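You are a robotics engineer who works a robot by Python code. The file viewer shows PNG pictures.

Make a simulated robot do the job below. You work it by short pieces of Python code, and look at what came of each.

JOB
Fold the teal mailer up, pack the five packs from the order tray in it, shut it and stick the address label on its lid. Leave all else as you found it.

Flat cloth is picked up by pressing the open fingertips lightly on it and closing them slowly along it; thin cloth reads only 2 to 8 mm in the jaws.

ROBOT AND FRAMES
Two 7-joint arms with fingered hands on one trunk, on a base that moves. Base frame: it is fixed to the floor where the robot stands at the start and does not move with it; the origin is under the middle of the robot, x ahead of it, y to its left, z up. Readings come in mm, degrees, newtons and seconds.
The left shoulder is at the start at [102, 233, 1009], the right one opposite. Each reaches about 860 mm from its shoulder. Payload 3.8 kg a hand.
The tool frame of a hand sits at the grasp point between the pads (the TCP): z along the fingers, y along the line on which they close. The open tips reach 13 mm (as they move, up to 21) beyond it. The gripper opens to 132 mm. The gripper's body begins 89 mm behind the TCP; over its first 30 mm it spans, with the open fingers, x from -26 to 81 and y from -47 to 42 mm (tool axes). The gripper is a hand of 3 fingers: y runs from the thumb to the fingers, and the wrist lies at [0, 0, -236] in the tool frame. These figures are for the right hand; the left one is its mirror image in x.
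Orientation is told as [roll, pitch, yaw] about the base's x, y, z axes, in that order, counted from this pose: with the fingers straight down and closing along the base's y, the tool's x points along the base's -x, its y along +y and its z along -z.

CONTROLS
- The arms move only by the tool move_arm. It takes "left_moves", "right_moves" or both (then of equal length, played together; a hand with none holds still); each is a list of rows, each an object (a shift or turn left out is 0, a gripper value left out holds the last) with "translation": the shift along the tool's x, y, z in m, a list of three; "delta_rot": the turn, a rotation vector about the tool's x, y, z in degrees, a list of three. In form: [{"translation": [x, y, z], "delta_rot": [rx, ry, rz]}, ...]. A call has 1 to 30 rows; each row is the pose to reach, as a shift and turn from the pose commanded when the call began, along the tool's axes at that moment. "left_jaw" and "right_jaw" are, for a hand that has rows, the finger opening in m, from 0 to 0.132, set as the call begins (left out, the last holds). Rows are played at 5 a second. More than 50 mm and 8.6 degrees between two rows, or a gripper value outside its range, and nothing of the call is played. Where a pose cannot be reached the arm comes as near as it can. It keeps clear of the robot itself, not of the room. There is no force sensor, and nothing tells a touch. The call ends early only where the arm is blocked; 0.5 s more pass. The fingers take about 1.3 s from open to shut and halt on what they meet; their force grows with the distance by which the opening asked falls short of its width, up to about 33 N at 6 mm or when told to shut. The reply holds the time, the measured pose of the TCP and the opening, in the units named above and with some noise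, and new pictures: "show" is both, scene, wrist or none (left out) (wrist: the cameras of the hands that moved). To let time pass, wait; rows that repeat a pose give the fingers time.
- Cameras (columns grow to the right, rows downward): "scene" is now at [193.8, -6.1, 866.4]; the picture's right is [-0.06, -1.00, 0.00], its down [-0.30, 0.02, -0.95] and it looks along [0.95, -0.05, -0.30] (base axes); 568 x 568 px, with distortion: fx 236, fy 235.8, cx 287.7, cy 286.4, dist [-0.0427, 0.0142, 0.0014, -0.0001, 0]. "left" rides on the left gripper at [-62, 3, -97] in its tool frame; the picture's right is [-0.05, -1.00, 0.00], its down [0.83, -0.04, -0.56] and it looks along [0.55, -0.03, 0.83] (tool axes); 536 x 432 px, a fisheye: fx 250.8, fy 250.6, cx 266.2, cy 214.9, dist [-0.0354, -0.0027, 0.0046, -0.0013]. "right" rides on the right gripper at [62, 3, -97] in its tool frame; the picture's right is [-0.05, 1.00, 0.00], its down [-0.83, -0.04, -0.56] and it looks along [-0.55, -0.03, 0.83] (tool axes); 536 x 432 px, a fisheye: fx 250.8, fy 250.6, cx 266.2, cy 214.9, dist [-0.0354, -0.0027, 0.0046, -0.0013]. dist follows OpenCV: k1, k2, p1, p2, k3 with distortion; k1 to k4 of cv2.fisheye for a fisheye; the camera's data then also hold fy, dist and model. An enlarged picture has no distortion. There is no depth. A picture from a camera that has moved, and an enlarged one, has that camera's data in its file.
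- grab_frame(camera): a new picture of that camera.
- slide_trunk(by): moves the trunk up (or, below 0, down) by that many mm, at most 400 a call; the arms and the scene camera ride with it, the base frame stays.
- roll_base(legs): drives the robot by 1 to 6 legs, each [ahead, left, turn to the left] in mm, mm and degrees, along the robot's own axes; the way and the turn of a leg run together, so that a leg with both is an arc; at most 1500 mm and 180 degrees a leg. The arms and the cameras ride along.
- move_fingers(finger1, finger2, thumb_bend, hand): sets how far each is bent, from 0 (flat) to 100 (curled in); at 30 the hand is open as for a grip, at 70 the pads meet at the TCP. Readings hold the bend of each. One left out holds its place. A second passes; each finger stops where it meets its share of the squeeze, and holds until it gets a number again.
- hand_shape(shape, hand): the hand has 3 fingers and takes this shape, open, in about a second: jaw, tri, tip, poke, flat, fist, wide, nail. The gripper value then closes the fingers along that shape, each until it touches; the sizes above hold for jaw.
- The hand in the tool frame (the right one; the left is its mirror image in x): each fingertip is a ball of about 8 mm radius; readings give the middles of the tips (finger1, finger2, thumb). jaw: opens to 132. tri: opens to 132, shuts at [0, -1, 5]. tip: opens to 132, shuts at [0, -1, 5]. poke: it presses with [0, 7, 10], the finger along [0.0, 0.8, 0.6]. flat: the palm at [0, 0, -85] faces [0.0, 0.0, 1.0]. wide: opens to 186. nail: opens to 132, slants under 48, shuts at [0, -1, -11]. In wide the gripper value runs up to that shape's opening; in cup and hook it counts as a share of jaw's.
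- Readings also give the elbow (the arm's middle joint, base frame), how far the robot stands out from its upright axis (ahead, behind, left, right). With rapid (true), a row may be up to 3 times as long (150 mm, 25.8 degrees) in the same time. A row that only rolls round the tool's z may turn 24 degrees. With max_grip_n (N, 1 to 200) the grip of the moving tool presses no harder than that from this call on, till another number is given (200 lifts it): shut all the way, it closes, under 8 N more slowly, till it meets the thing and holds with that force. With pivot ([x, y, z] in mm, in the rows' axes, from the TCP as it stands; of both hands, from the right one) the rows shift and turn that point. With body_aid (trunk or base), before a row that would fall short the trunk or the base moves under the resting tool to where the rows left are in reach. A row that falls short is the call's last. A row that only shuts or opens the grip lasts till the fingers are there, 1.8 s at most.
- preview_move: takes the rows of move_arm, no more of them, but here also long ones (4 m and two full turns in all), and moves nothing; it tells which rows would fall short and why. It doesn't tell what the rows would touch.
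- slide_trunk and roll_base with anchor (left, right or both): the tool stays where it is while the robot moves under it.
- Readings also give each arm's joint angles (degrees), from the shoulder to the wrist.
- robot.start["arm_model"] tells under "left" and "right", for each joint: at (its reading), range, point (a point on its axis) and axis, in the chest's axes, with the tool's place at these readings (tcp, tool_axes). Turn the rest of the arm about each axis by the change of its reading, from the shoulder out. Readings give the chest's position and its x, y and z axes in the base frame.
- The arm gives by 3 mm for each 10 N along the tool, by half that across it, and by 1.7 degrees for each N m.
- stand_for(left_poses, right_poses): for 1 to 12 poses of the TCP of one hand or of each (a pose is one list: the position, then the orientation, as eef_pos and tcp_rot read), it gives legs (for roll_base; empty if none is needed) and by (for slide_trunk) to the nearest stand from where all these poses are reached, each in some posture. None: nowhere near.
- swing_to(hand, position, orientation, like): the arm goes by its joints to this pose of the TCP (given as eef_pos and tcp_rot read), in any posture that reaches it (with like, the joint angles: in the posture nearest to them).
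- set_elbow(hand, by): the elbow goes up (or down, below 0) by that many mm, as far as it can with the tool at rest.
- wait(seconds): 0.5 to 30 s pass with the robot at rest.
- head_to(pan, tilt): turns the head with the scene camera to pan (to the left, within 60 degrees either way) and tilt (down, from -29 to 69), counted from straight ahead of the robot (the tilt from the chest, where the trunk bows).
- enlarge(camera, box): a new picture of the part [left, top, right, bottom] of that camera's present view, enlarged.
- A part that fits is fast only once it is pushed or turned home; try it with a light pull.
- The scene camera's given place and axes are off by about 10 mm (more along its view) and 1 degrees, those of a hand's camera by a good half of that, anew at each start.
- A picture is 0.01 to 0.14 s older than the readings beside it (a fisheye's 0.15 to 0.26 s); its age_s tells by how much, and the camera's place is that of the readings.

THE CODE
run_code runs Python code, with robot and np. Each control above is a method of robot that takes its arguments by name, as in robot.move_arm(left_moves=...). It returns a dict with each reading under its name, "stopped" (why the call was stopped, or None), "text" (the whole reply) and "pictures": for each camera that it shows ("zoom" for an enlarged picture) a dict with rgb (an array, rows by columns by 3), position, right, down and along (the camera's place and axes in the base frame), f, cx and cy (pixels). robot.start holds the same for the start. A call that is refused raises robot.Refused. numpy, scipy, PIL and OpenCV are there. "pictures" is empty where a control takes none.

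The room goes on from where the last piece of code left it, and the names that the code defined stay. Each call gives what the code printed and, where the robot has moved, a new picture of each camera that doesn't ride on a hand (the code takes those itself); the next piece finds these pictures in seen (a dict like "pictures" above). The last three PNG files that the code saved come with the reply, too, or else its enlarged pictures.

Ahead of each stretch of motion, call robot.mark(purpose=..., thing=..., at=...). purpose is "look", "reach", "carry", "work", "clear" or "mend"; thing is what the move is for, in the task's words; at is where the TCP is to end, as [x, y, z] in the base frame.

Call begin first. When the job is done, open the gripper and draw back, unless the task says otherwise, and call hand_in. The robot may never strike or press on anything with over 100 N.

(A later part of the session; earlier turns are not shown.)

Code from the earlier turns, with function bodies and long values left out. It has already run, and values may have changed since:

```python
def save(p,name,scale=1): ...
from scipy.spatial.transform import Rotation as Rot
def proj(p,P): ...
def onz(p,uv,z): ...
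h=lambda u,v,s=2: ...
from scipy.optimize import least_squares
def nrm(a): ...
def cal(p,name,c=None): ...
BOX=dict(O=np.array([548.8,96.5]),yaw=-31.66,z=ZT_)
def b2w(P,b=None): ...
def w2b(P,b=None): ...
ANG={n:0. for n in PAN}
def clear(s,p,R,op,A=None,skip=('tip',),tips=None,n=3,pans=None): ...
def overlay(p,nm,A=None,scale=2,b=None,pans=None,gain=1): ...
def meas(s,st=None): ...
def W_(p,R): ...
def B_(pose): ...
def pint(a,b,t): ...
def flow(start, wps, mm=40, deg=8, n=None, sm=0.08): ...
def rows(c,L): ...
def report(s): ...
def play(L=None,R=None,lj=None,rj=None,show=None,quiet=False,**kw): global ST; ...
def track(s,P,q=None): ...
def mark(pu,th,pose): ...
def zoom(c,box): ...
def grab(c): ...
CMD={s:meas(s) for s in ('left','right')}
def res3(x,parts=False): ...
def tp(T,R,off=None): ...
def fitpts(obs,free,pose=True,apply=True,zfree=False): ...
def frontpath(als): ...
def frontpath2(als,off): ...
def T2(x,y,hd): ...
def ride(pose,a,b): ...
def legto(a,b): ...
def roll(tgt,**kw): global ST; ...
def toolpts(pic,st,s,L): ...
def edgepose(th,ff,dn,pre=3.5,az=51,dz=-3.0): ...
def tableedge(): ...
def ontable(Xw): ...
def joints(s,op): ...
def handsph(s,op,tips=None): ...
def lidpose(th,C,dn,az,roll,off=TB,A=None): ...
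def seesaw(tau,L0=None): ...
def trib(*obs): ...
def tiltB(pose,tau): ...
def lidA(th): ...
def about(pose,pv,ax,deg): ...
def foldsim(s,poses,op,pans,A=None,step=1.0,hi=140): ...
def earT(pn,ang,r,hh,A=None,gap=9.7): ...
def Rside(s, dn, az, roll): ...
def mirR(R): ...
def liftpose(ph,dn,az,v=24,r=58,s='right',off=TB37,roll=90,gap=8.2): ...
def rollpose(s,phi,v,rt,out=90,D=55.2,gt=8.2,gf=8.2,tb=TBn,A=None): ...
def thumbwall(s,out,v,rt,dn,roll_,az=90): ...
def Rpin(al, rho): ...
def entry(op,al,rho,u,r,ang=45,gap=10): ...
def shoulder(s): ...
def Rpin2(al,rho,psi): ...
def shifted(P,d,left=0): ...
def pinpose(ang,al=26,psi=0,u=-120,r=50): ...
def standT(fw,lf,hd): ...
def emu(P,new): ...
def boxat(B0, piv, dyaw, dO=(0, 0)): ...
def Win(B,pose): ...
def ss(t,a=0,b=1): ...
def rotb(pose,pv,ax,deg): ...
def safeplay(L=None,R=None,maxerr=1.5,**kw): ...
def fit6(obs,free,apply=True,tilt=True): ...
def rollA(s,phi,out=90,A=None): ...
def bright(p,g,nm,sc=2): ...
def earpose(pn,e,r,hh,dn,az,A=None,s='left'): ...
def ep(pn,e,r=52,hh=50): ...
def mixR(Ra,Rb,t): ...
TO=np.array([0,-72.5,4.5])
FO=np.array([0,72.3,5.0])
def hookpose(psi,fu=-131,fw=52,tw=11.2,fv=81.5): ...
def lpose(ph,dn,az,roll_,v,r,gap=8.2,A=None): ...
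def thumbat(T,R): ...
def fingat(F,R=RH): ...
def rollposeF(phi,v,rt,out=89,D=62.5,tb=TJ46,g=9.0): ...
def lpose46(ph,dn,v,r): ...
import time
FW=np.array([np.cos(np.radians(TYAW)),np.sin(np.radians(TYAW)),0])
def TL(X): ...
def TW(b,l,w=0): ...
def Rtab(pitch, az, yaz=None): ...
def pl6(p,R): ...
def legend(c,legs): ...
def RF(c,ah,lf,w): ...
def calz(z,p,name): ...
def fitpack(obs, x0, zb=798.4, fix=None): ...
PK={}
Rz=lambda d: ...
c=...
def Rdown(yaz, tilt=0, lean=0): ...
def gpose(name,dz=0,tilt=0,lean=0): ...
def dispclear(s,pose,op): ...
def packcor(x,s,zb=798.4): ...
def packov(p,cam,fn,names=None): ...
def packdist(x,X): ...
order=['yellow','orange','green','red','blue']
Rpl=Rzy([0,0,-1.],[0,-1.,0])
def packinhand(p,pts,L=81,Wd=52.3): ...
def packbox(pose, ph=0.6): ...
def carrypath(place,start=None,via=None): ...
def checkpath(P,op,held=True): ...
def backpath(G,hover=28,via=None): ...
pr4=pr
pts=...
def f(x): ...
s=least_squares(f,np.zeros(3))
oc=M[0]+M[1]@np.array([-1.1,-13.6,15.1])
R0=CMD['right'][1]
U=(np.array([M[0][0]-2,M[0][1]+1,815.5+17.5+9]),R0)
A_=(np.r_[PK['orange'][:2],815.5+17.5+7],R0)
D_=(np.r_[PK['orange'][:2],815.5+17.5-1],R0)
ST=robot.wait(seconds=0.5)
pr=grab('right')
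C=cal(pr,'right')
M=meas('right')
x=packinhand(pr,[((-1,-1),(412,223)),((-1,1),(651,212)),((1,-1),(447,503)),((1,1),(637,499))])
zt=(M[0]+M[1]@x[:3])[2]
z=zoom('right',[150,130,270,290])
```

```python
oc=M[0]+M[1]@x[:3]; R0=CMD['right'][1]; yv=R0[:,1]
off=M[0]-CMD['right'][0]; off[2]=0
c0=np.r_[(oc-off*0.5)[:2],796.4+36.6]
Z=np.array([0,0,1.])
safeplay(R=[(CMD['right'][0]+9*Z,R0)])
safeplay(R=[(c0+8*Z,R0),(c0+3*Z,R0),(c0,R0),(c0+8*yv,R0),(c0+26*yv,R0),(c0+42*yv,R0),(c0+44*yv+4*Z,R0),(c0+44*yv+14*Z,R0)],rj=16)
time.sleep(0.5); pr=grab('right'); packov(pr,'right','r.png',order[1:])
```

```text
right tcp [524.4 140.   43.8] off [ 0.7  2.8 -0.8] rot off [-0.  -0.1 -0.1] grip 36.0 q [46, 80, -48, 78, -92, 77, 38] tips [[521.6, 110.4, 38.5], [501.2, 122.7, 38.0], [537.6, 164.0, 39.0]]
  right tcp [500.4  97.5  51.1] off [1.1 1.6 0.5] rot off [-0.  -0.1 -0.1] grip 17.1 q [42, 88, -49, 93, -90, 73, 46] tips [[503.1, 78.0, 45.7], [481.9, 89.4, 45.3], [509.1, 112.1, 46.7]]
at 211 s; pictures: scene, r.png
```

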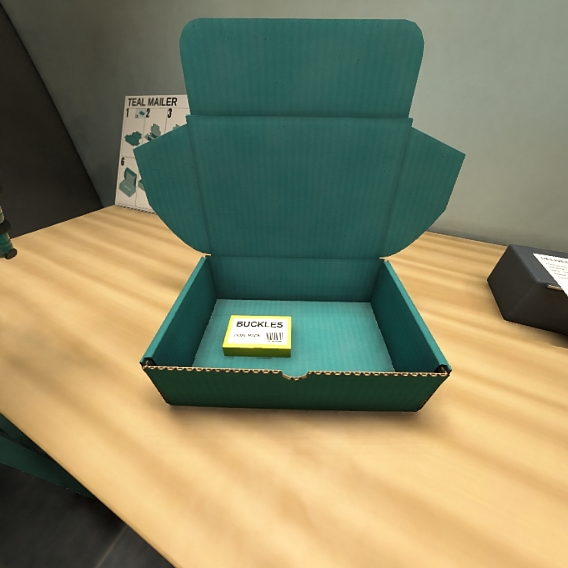

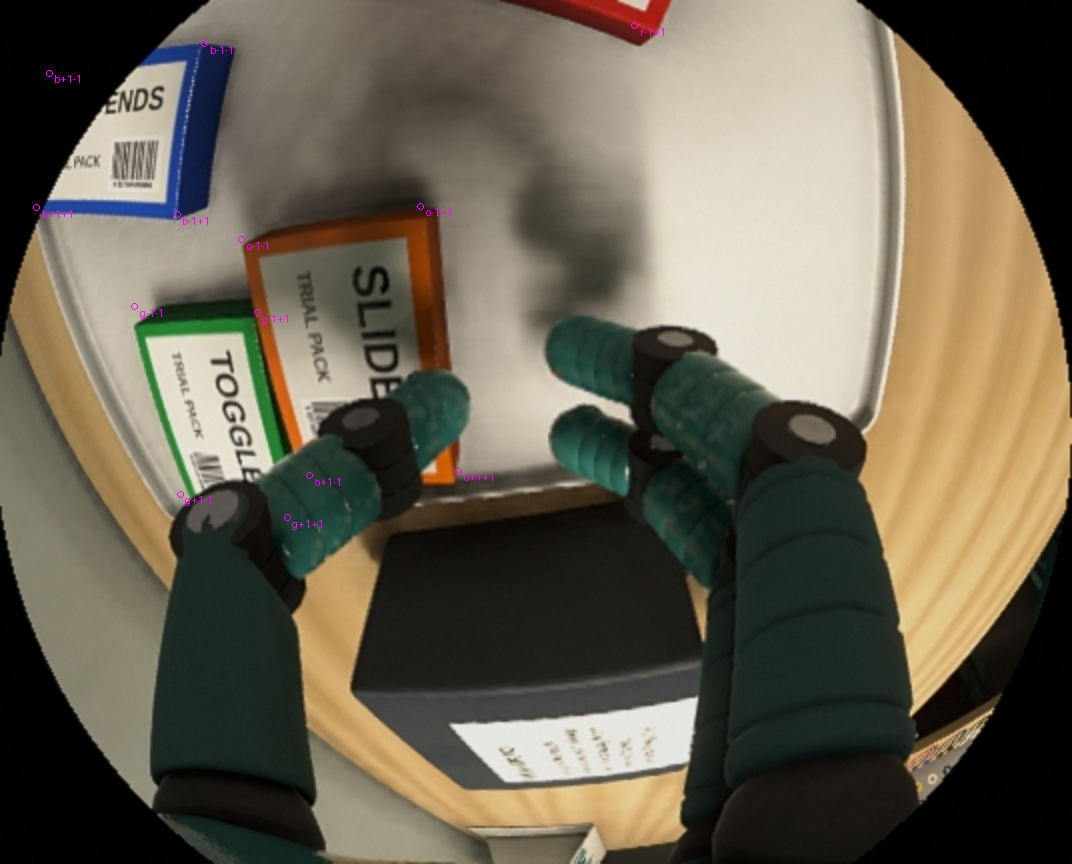

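```python
print(TO,FO)
Rw=R0@Rot.from_euler('x',3,degrees=True).as_matrix()
th=np.array([0,-72.5,4.0]); fi=np.array([0,72,5.3])
if (Rw@fi)[2]<(Rw@th)[2]: Rw=R0@Rot.from_euler('x',-3,degrees=True).as_matrix()
print((Rw@fi)[2]-(Rw@th)[2])
ball=np.r_[(oc+2*yv)[:2]-np.array([1.6,-0.8]),817.0+8.5]
Tp=(ball-Rw@th-2.5*Z,Rw)
print(TL(Tp[0]),Tp[0][2]-796.4,dispclear('right',Tp,128),dispclear('right',(Tp[0]+45*yv,Rw),128))
S0=CMD['right']
safeplay(R=[pint(S0,(Tp[0]+20*Z,Rw),t) for t in (0.3,0.6,0.85,1.0)]+[(Tp[0]+12*Z,Rw),(Tp[0]+5*Z,Rw),Tp],rj=128)
time.sleep(0.5); pr=grab('right'); packov(pr,'right','r.png',order[1:])
```

```text
[  0.  -72.5   4.5] [ 0.  72.3  5. ]
6.264327281924439
[ 389.3 -249.5] 34.38887496663176 (36.8, 'f2m') (51.0, 'f2p')
  right tcp [484.8  73.   38.5] off [0.6 3.4 4.1] rot off [ 1.  -0.6 -0.2] grip 126.8 q [39, 89, -49, 97, -90, 71, 48] tips [[459.2, 4.5, 35.6], [438.6, 16.2, 36.0], [521.8, 137.2, 33.2]]
at 213 s; pictures: scene, r.png
```

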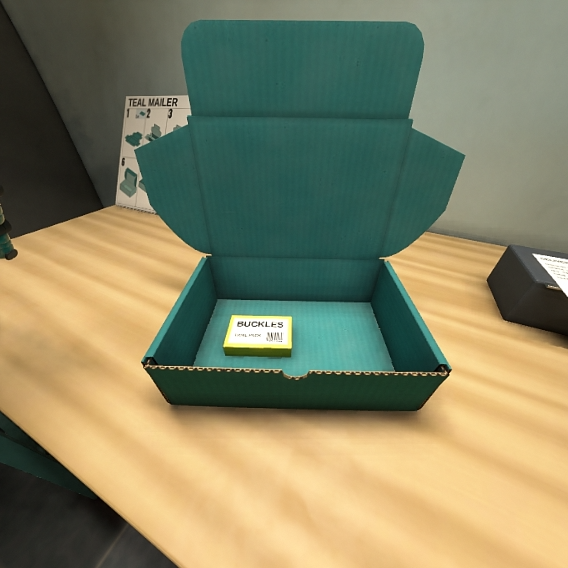

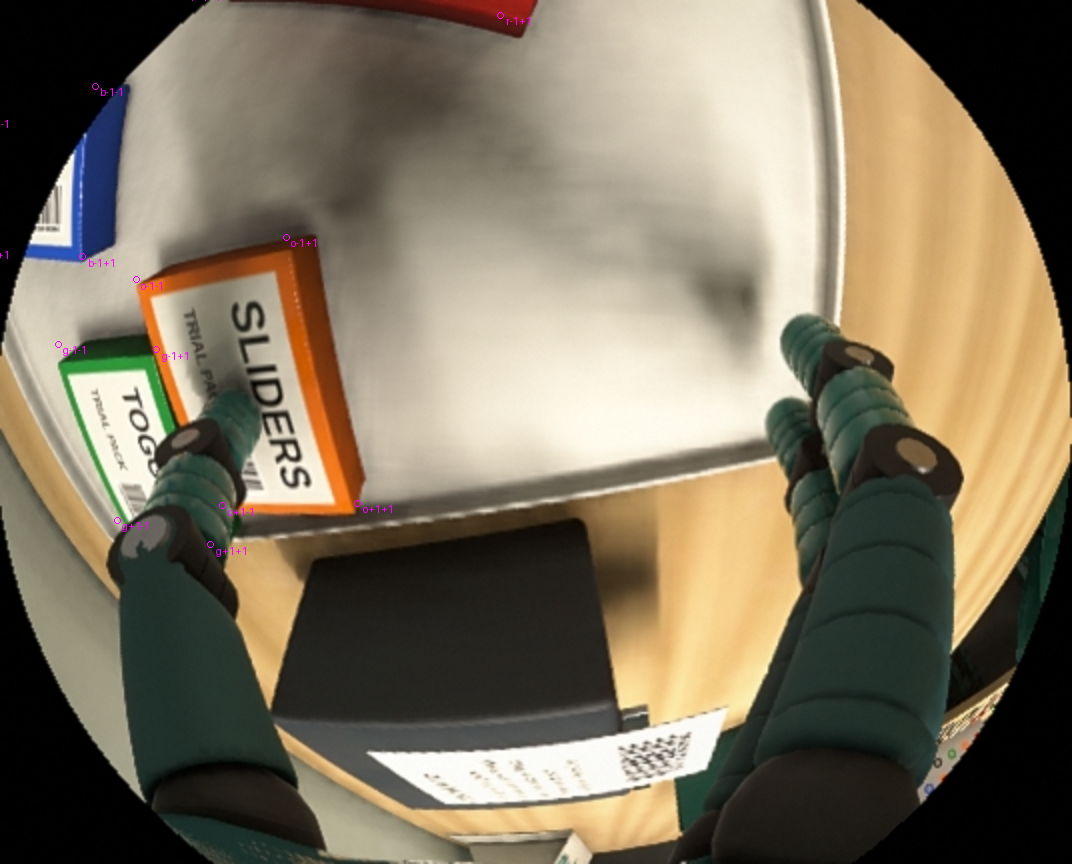

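```python
safeplay(R=[(Tp[0]+d*yv,Rw) for d in (6,16,26)])
time.sleep(0.5); pr=grab('right'); packov(pr,'right','r.png',order[1:])
```

```text
right tcp [472.9  51.8  37.2] off [1.5 4.9 2.8] rot off [ 1.2 -0.7 -0.2] grip 128.5 q [36, 93, -49, 104, -90, 68, 52] tips [[447.2, -16.7, 34.0], [426.6, -4.9, 34.4], [510.2, 118.5, 32.2]]
at 214 s; pictures: scene, r.png
```

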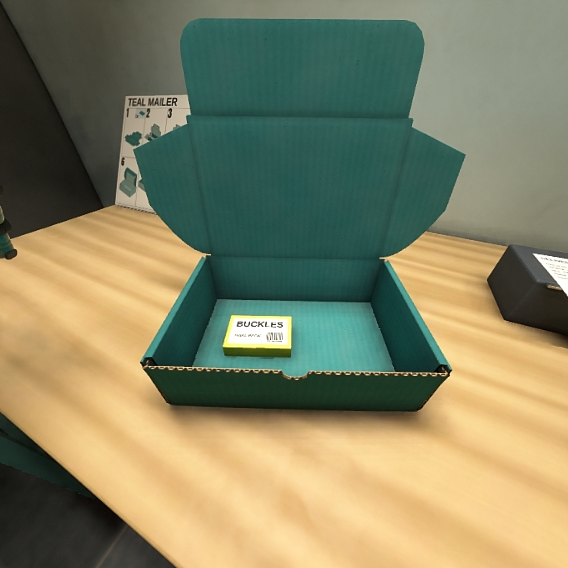

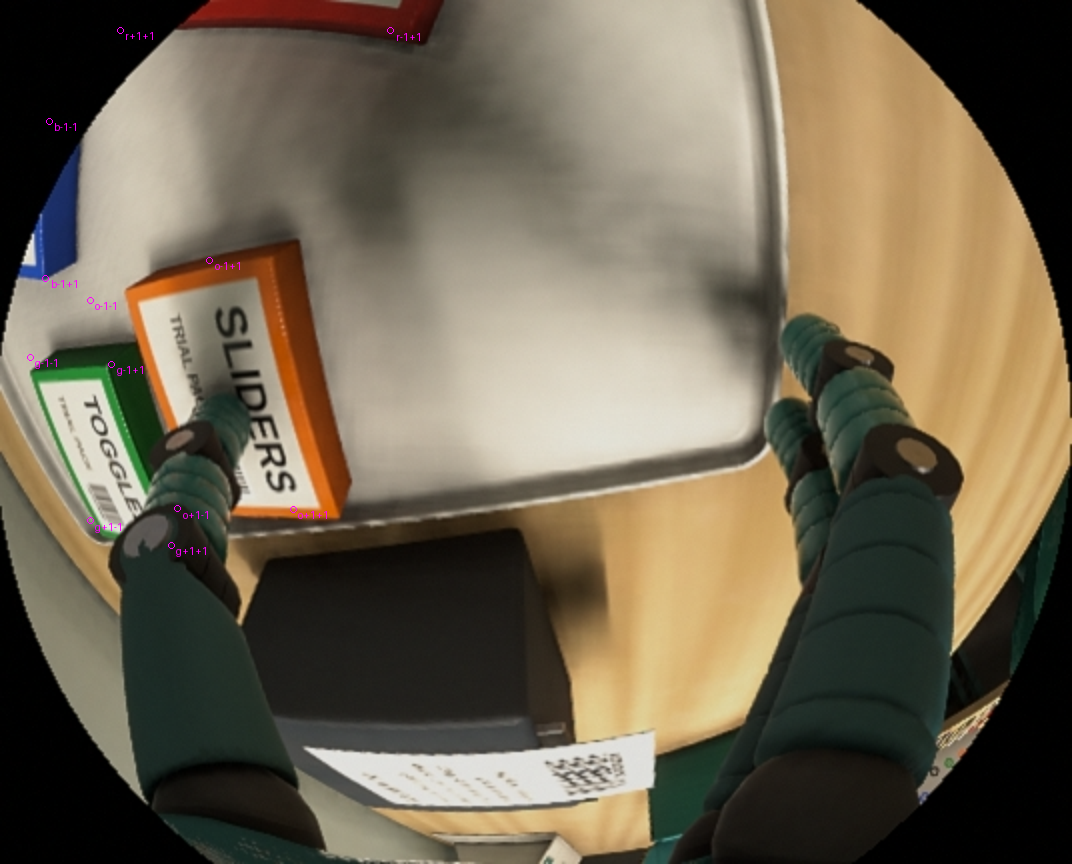

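```python
p0=CMD['right'][0]
PK['orange']=np.r_[(oc+21*yv-27*FW)[:2]-np.array([1.1,0.5]),PK['orange'][2],81,52.3,17]
H=gpose('orange',30)
P=[(p0-d*FW,Rw) for d in (8,19,28)]+[(p0-29*FW+6*Z,Rw),(p0-29*FW+15*Z,Rw)]
safeplay(R=P)
safeplay(R=[pint(CMD['right'],H,t) for t in (0.35,0.75,1.0)],rj=64)
time.sleep(0.6); pr=grab('right'); packov(pr,'right','r.png',order[1:])
```

```text
right tcp [461.1  22.4  49.4] off [1.4 2.  0. ] rot off [ 0.1 -0.  -0.1] grip 126.9 q [34, 98, -48, 111, -88, 66, 55] tips [[435.6, -46.2, 47.9], [415.0, -34.5, 48.3], [494.9, 81.5, 39.5]]
  right tcp [503.6  93.5  49.4] off [2.8 2.  0.9] rot off [-0.1  0.1 -0.1] grip 80.3 q [40, 88, -48, 93, -90, 72, 46] tips [[492.2, 48.9, 43.8], [471.7, 62.4, 44.0], [528.6, 136.5, 43.7]]
at 217 s; pictures: scene, r.png
```

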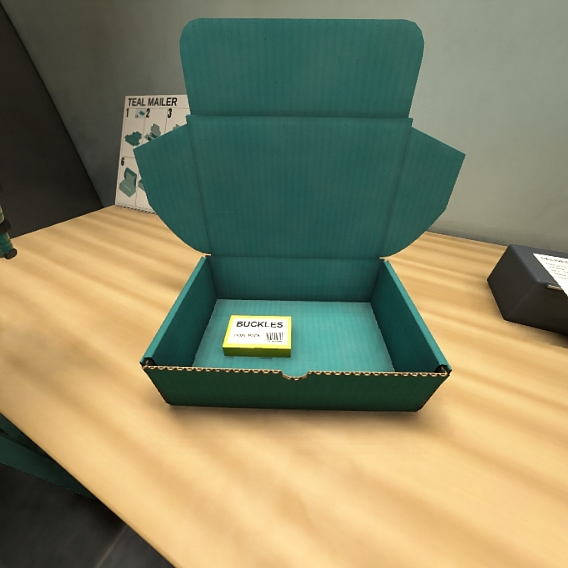

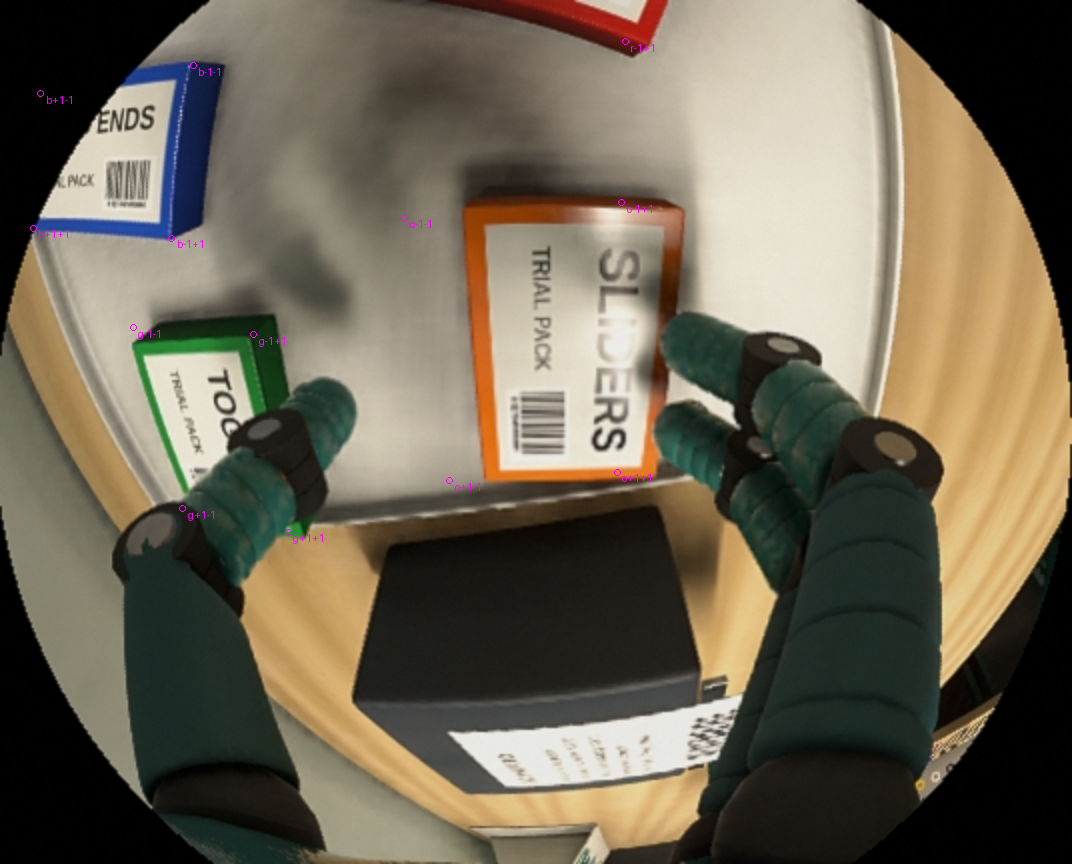

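```python
C=cal(pr,'right')
O3={'orange':[((-1,-1,1),(464,208)),((-1,1,1),(684,208)),((1,-1,1),(486,480)),((1,1,1),(655,479))],
'green':[((-1,-1,1),(133,342)),((-1,1,1),(251,338)),((1,1,1),(302,536)),((-1,-1,0),(155,320)),((-1,1,0),(275,314))]}
for n,o in O3.items():
    print(n,end=' '); PK[n]=fitpack([(C,s,np.ravel(h(*uv))) for s,uv in o],PK[n],zb=799.5,fix={3:81,4:52.3,5:17.5})
def grasp(name,op=68,tilt=0):
    G=gpose(name,2.0,tilt); G=(G[0]-np.array([1.5,0,0]),G[1]); S0=CMD['right']
    mark('reach',name+' pack',G)
    up_=(np.r_[G[0][:2]*0.9+S0[0][:2]*0.1,G[0][2]+19],mixR(S0[1],G[1],0.9))
    safeplay(R=[up_,(G[0]+6*Z,G[1]),G],rj=op)
    dz=ST['right_eef_pos'][2]-G[0][2]
    if dz>5: print('NOT DOWN',dz); return False
    play(R=[CMD['right']],rj=0,max_grip_n=15); return True
grasp('orange')
time.sleep(0.4); pr=grab('right'); save(pr,'r.png',2); print(ST['right_fingertips'])
```

```text
orange [ 698.6 -530.1   60.9   81.4   52.3   17.8] table [ 402.8 -254.4] yaw rel 81.2 res 0.6
green [ 817.9 -566.4   55.9   80.7   53.1   16.6] table [ 527.3 -246.9] yaw rel 76.3 res 1.0
  right tcp [496.4  79.7  22.6] off [2.5 1.2 2.1] rot off [ 0.  0. -0.] grip 68.3 q [37, 88, -48, 95, -92, 68, 50] tips [[484.4, 37.5, 17.6], [463.5, 50.8, 17.2], [519.9, 116.0, 17.7]]
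  right tcp [496.   79.4  22. ] off [2.  0.9 1.5] rot off [-0.2  0.1  0.1] grip 47.0 q [37, 88, -48, 95, -92, 68, 50] tips [[488.3, 44.9, 17.3], [469.0, 57.9, 17.3], [512.1, 104.7, 18.2]]
[[12.0, 33.3, 4.8], [-11.3, 32.6, 4.8], [0.1, -30.0, 3.7]]
at 219 s; pictures: scene, r.png
```

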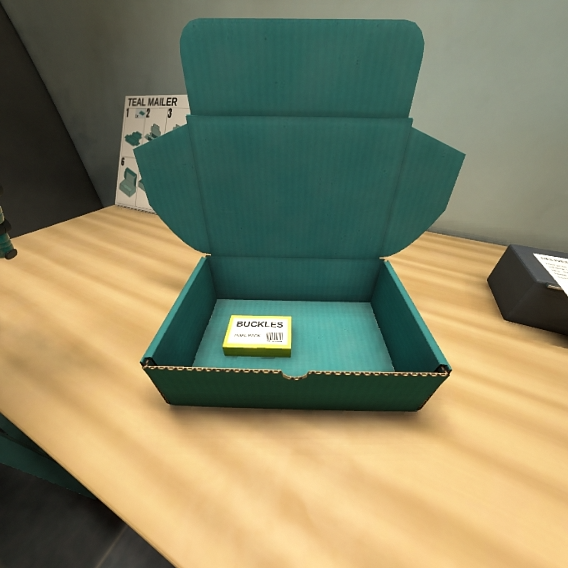

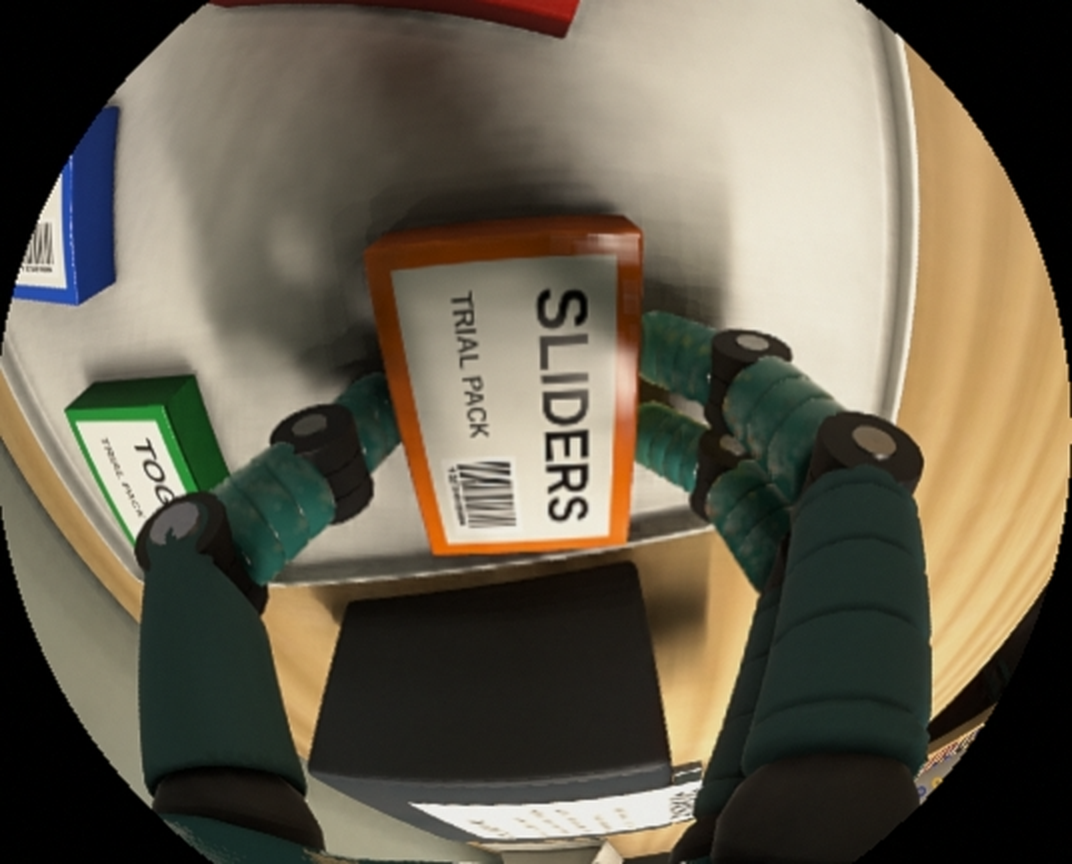

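```python
packinhand(pr,[((-1,-1),(364,252)),((-1,1),(643,231)),((1,-1),(433,555)),((1,1),(628,544))])
def slowend(P): return P[:-2]+[pint(P[-3],P[-2],0.65),P[-2],P[-1]]
def minclear(P,op,held=True):
    a=min((clear('right',*B_(X),op,ANG,n=1,skip=('tip',),pans=['front','back','lid','tuck','outR','topR','inR','inL','flR'])[0] for X in P))
    b=min(dispclear('right',X,op) for X in P)
    c=(min(packbox(X)[0] for X in P),min(packbox(X)[1:] for X in P)) if held else None
    print('hand-mailer',a,'hand-dispenser',b,'pack',c); return a,b,c
P=slowend(carrypath((47,82,21.0),via=TW(365,-215,124))); minclear(P,50)
mark('carry','orange pack',P[-1])
safeplay(R=P)
time.sleep(0.3); pr=grab('right'); overlay(pr,'right',ANG).save('r.png')
```

```text
top centre in tool [-2.6  0.6 -0.4  0.9 -0.3  0.1] res px 0.4 top z 818.8
hand-mailer (16.6, 'table', 'f1d') hand-dispenser (29.4, 'f2tip') pack (12, (8, 'topR'))
  right tcp [46.4 84.5 19.9] off [-0.6  2.5 -1.1] rot off [-0.1  0.2 -0.1] grip 46.3 q [67, 34, -66, 102, -113, 91, 79] tips [[58.4, 51.2, 15.1], [35.1, 51.9, 15.2], [46.6, 114.5, 16.1]]
at 223 s; pictures: scene, r.png
```

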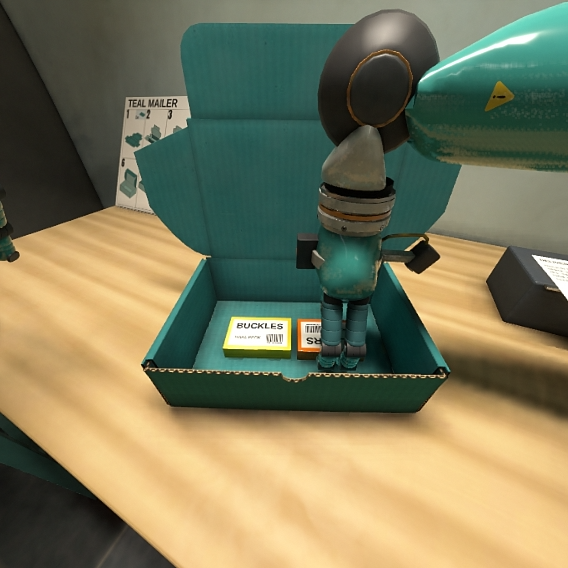

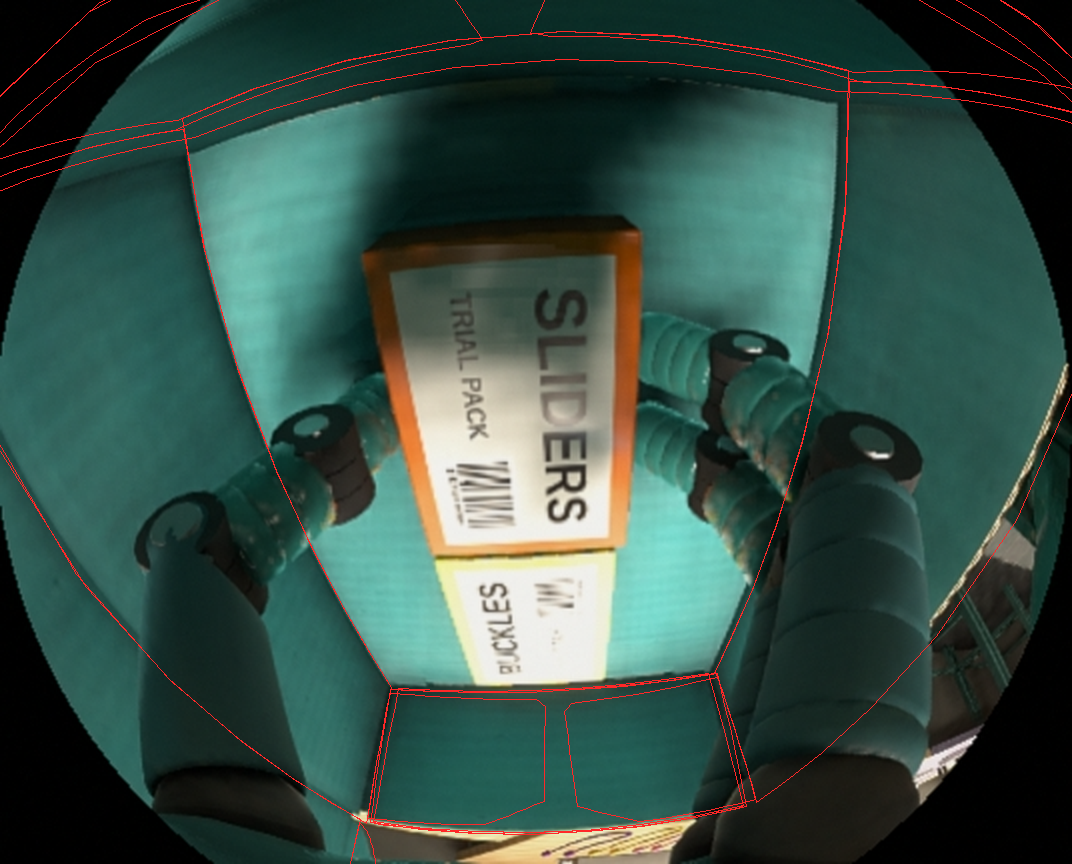

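```python
def backpath(G,hover=30,via=None):
    S0=CMD['right']; pb=B_(S0)[0]
    wps=[(b2w(np.array([pb[0]+2,pb[1],max(pb[2]+35,85)])),S0[1]),(b2w(np.array([pb[0]+35,80,118.])),S0[1]),(b2w(np.array([250,70,122.])),mixR(S0[1],G[1],0.25))]
    if via is not None: wps.append((via,mixR(S0[1],G[1],0.8)))
    H=(G[0]+np.array([0,0,hover]),G[1])
    wps+=[(G[0]+np.array([0,0,85.])-8*FW,G[1]),(H[0]+np.array([0,0,8.]),H[1])]
    return flow(S0,wps,46,8)+[H]
G=gpose('green'); P=backpath(G,via=TW(460,-200,120)); minclear(P,66,False); print(len(P),track('right',P))
mark('clear','orange pack',CMD['right'])
play(R=[CMD['right']],rj=65)
mark('reach','green pack',G)
safeplay(R=P)
print(TL(ST['right_elbow']))
time.sleep(0.6); pr=grab('right'); packov(pr,'right','r.png',order[2:])
```

```text
hand-mailer (23.4, 'lid', 'thm') hand-dispenser (23.7, 'f2tip') pack None
15 (array([ 71.,  73., -82.,  57., -77.,  70.,  35.]), np.float64(0.0), np.float64(22.9))
  right tcp [45.5 84.7 21.3] off [-1.5  2.7  0.3] rot off [-0.1  0.2 -0.2] grip 68.7 q [67, 34, -66, 102, -113, 91, 79] tips [[56.5, 39.5, 15.8], [33.4, 41.6, 16.1], [45.0, 126.7, 16.6]]
  right tcp [539.1 198.6  49.1] off [1.9 1.6 0.6] rot off [-0.2  0.1 -0. ] grip 65.2 q [56, 68, -49, 56, -97, 82, 35] tips [[523.2, 159.0, 43.6], [504.2, 173.4, 44.5], [564.2, 232.3, 44.4]]
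[ 246.2 -327.4]
at 227 s; pictures: scene, r.png
```

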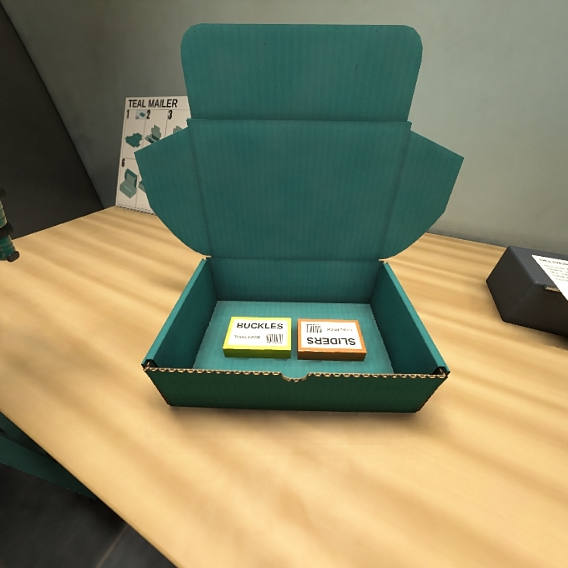

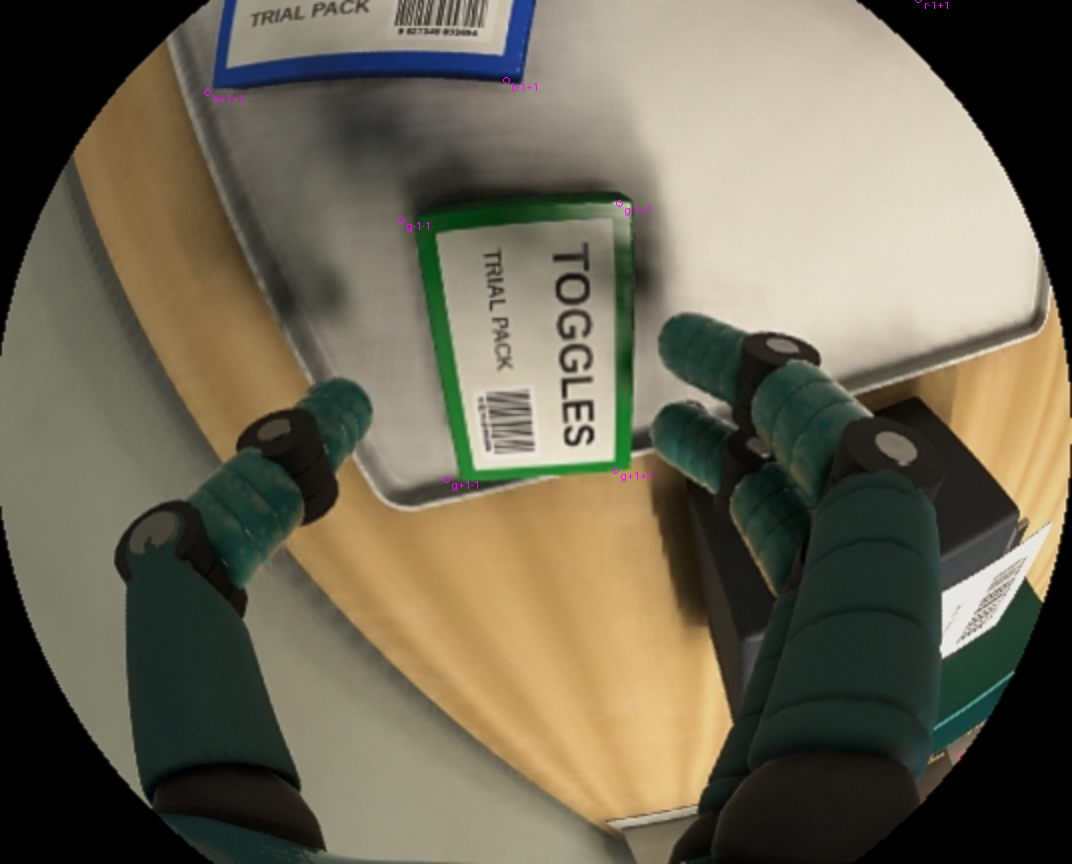

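```python
C=cal(pr,'right')
PK['green']=fitpack([(C,s,np.ravel(h(*uv))) for s,uv in [((-1,-1,1),(416,217)),((-1,1,1),(633,201)),((1,-1,1),(462,480)),((1,1,1),(629,471))]],PK['green'],zb=799.5,fix={3:81,4:52.3,5:17.5})
rim=[TL(onz(C,np.array([np.ravel(h(*uv))]),808)[0]) for uv in [(250,262),(305,372),(360,462)]]; print(rim)
G=gpose('green'); nb=TL(G[0]-G[1][:,1]*(32.5+8.5+9)); print('thumb outer',nb)
if nb[0]<min(r[0] for r in rim)-5:
    grasp('green',65)
time.sleep(0.4); pr=grab('right'); save(pr,'r.png',2); print(ST['right_fingertips'])
```

```text
[ 814.2 -564.7   56.5   80.8   52.    17.2] table [ 523.3 -246.6] yaw rel 76.8 res 0.3
[array([ 593.4, -299.9]), array([ 593.2, -261. ]), array([ 591.9, -224.4])]
thumb outer [ 571.9 -258. ]
  right tcp [537.1 193.3  22.2] off [1.9 1.4 1.7] rot off [-0.1  0.1  0. ] grip 65.2 q [54, 67, -49, 55, -97, 79, 35] tips [[521.6, 153.6, 16.7], [502.4, 167.7, 17.6], [561.8, 227.3, 17.5]]
  right tcp [536.9 192.8  22.1] off [1.6 0.9 1.6] rot off [-0.3  0.2  0. ] grip 49.8 q [54, 67, -49, 55, -97, 80, 35] tips [[525.7, 158.3, 16.8], [506.1, 171.4, 17.6], [556.4, 218.8, 18.3]]
[[11.8, 34.3, 5.5], [-11.8, 35.6, 4.7], [0.0, -32.5, 3.6]]
at 229 s; pictures: scene, r.png
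```

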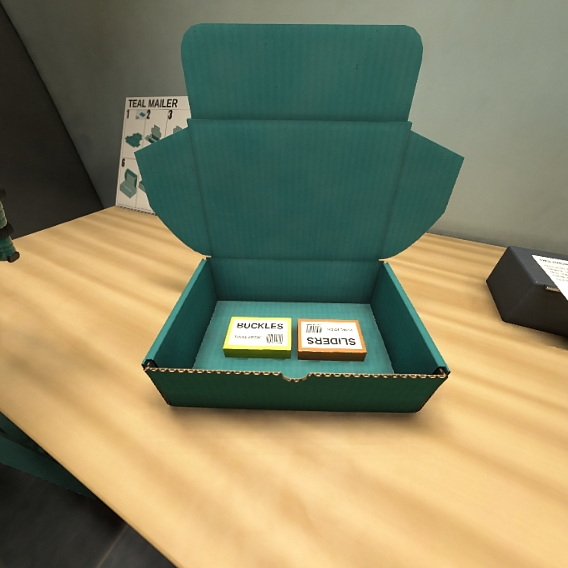

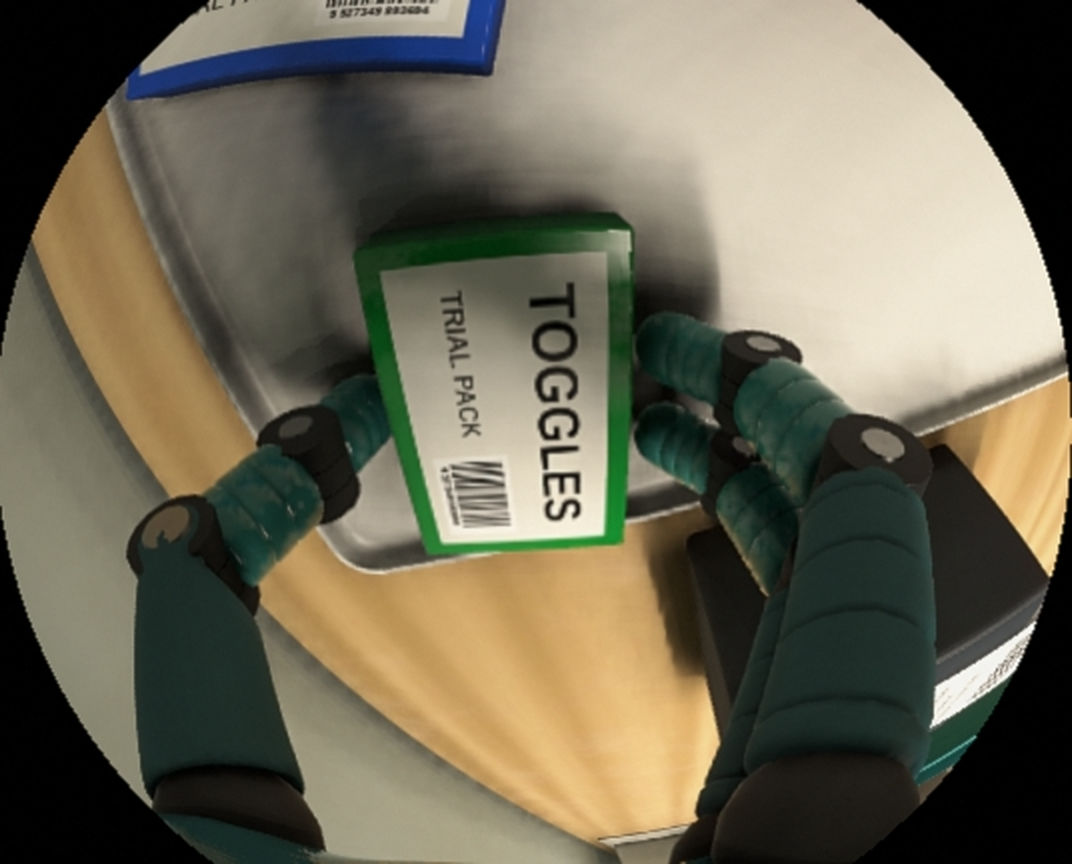

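```python
def carrypath(place,via=None):
    S0=CMD['right']; T=W_(np.array(place,float),Rpl)
    wps=[(S0[0]+np.array([0,0,92.])-6*FW,S0[1])]
    if via is not None: wps.append((via,mixR(S0[1],T[1],0.25)))
    wps+=[(b2w(np.array([250,70,130.])),mixR(S0[1],T[1],0.75)),(b2w(np.array([place[0]+22,80,126.])),T[1]),(b2w(np.array([place[0]+1,place[1],max(88,place[2]+35)])),T[1]),(T[0]+np.array([0,0,8.]),T[1])]
    P=flow(S0,wps,44,8)+[T]
    return [pint(S0,P[0],0.3)]+slowend(P)
P=carrypath((-40.5,81.5,38.6),via=TW(460,-215,130)); a,b,c=minclear(P,50); assert c[0]>14 and c[1][0]>12
mark('carry','green pack',P[-1])
safeplay(R=P)
time.sleep(0.3); pr=grab('right'); save(pr,'r.png',2)
```

```text
hand-mailer (24.8, 'lid', 'thm') hand-dispenser (28.6, 'f2m') pack (14, (31, 'topR'))
Traceback (most recent call last):
  File "code187", line 8, in <module>
    P=carrypath((-40.5,81.5,38.6),via=TW(460,-215,130)); a,b,c=minclear(P,50); assert c[0]>14 and c[1][0]>12
                                                                                      ^^^^^^^^^^^^^^^^^^^^^^
AssertionError
at 229 s; pictures: none, as the robot has not moved
```

```python
P=carrypath((-40.5,81.5,38.6),via=TW(480,-240,138)); a,b,c=minclear(P,50); assert c[0]>17 and c[1][0]>12
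mark('carry','green pack',P[-1])
safeplay(R=P)
time.sleep(0.3); pr=grab('right'); save(pr,'r.png',2)
```

```text
hand-mailer (24.8, 'lid', 'thm') hand-dispenser (28.6, 'f2m') pack (20, (31, 'topR'))
  right tcp [-39.3  84.2  40.8] off [1.2 2.7 2.2] rot off [ 0.   0.3 -0. ] grip 0.0 q [77, 22, -70, 93, -109, 90, 85] tips [[-27.6, 80.5, 35.9], [-51.4, 80.8, 37.2], [-38.3, 86.2, 37.9]]
at 235 s; pictures: scene, r.png
```

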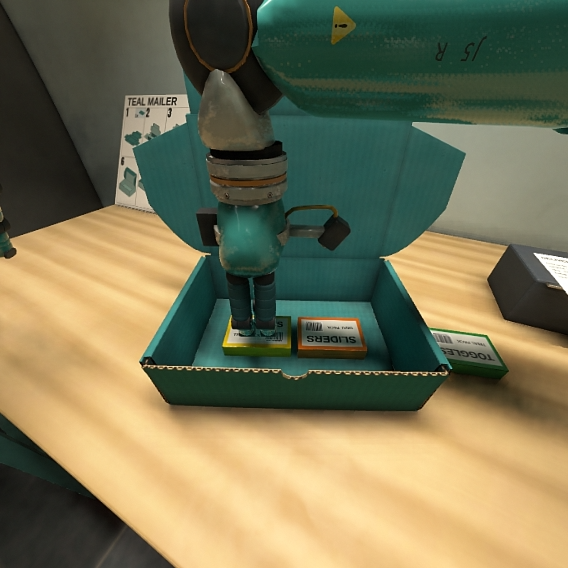

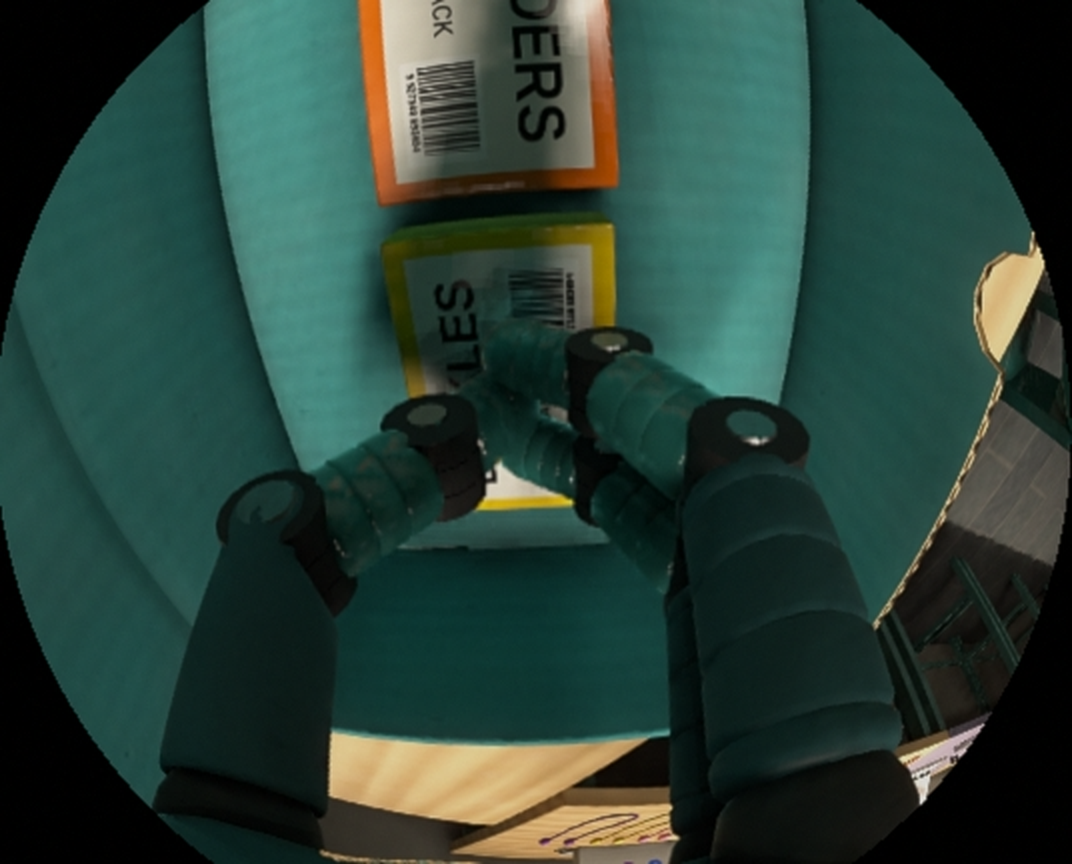

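```python
ps=grab('scene'); z=zoom('scene',[410,290,530,410]); save(z,'a.png',2); ZG=calz(z,ps,'scene')
```

```text
at 237 s; pictures: a.png
```

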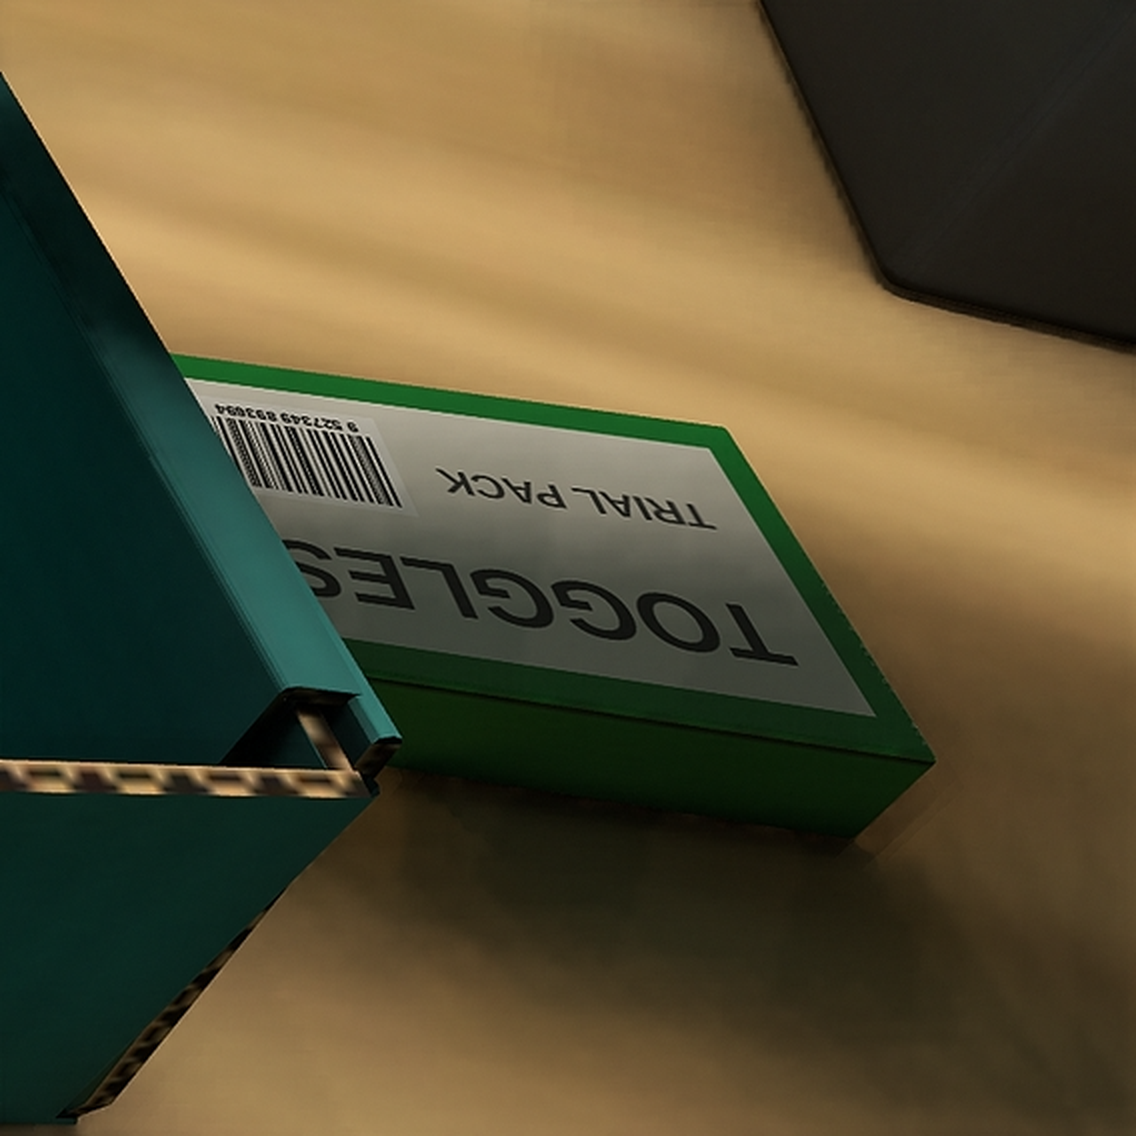

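```python
q=[onz(ZG,np.array([np.ravel(h(*uv))]),796.4+17.3)[0] for uv in [(725,427),(935,762),(173,354),(380,680)]]
print([w2b(x).round(1) for x in q],np.linalg.norm(q[0]-q[1]),w2b(onz(ZG,np.array([np.ravel(h(853,836))]),796.4)[0]))
d=nrm(nrm(q[2]-q[0])+nrm(q[3]-q[1])); c=(q[0]+q[1])/2+40.5*d
PK['green']=np.r_[c[:2],np.degrees(np.arctan2(d[1],d[0])),81,52.3,17.3]; print(w2b(c).round(1),PK['green'],PK['green'][2]-BOX['yaw'])
G=gpose('green',-1); H=(G[0]+30*Z,G[1]); S0=CMD['right']
wps=[(b2w(np.array([-35,81,85.])),S0[1]),(b2w(np.array([10,80,112.])),S0[1]),(G[0]+98*Z+(b2w(np.array([-22,0,0.]))-b2w(np.zeros(3))),G[1]),(G[0]+62*Z,G[1]),(H[0]+8*Z,H[1])]
P=flow(S0,wps,44,8)+[H]; checkpath(P,68,False)
```

```text
[array([246.5,  85.5,  17.3]), array([237.8,  34.3,  17.3]), array([175.9,  96.8,  17.3]), array([177.1,  43.8,  17.3])] 51.9877850285819 [238.47397611  34.81346122   0.        ]
[202.2  66.3  17.3] [ 667.83749042 -239.53057569   84.33297995   81.           52.3
   17.3       ] 80.99591662279516
[-32.  81.  78.] [(24.8, 'lid', 'thm')] (261.8, 'cam') 
[ -2.  80. 104.] [(28.0, 'lid', 'thm')] (246.1, 'cam') 
[ 38.  78. 113.] [(31.1, 'lid', 'thm')] (218.7, 'cam') 
[ 78.  74. 113.] [(34.6, 'lid', 'thm')] (189.7, 'cam') 
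[119.  71. 114.] [(31.5, 'topR', 'thd')] (162.1, 'thtip') 
[159.  68. 115.] [(34.6, 'topR', 'f2d')] (120.9, 'thtip') 
[193.  66.  94.] [(41.6, 'outR', 'f2d')] (83.6, 'thtip') 
[202.  66.  56.] [(44.2, 'outR', 'f2m')] (71.1, 'thm') 
[202.  66.  48.] [(43.6, 'table', 'f1d')] (71.0, 'thm')
at 237 s; pictures: none, as the robot has not moved
```

```python
mark('mend','green pack',G)
safeplay(R=P[:1]); safeplay(R=P[1:],rj=70)
time.sleep(0.6); pr=grab('right'); packov(pr,'right','r.png',['green'])
```

```text
right tcp [-30.1  82.9  77.7] off [ 1.9  1.9 -0.3] rot off [ 0.   0.3 -0. ] grip 0.0 q [80, 25, -68, 96, -106, 94, 86] tips [[-18.3, 79.9, 74.4], [-42.2, 79.5, 74.1], [-29.1, 84.9, 74.8]]
  right tcp [203.1  70.   47.4] off [ 0.9  3.7 -0.1] rot off [ 0.   0.1 -0. ] grip 69.8 q [61, 61, -61, 118, -106, 87, 78] tips [[207.9, 25.6, 42.4], [183.9, 29.8, 42.5], [209.5, 113.6, 43.1]]
at 240 s; pictures: scene, r.png
```

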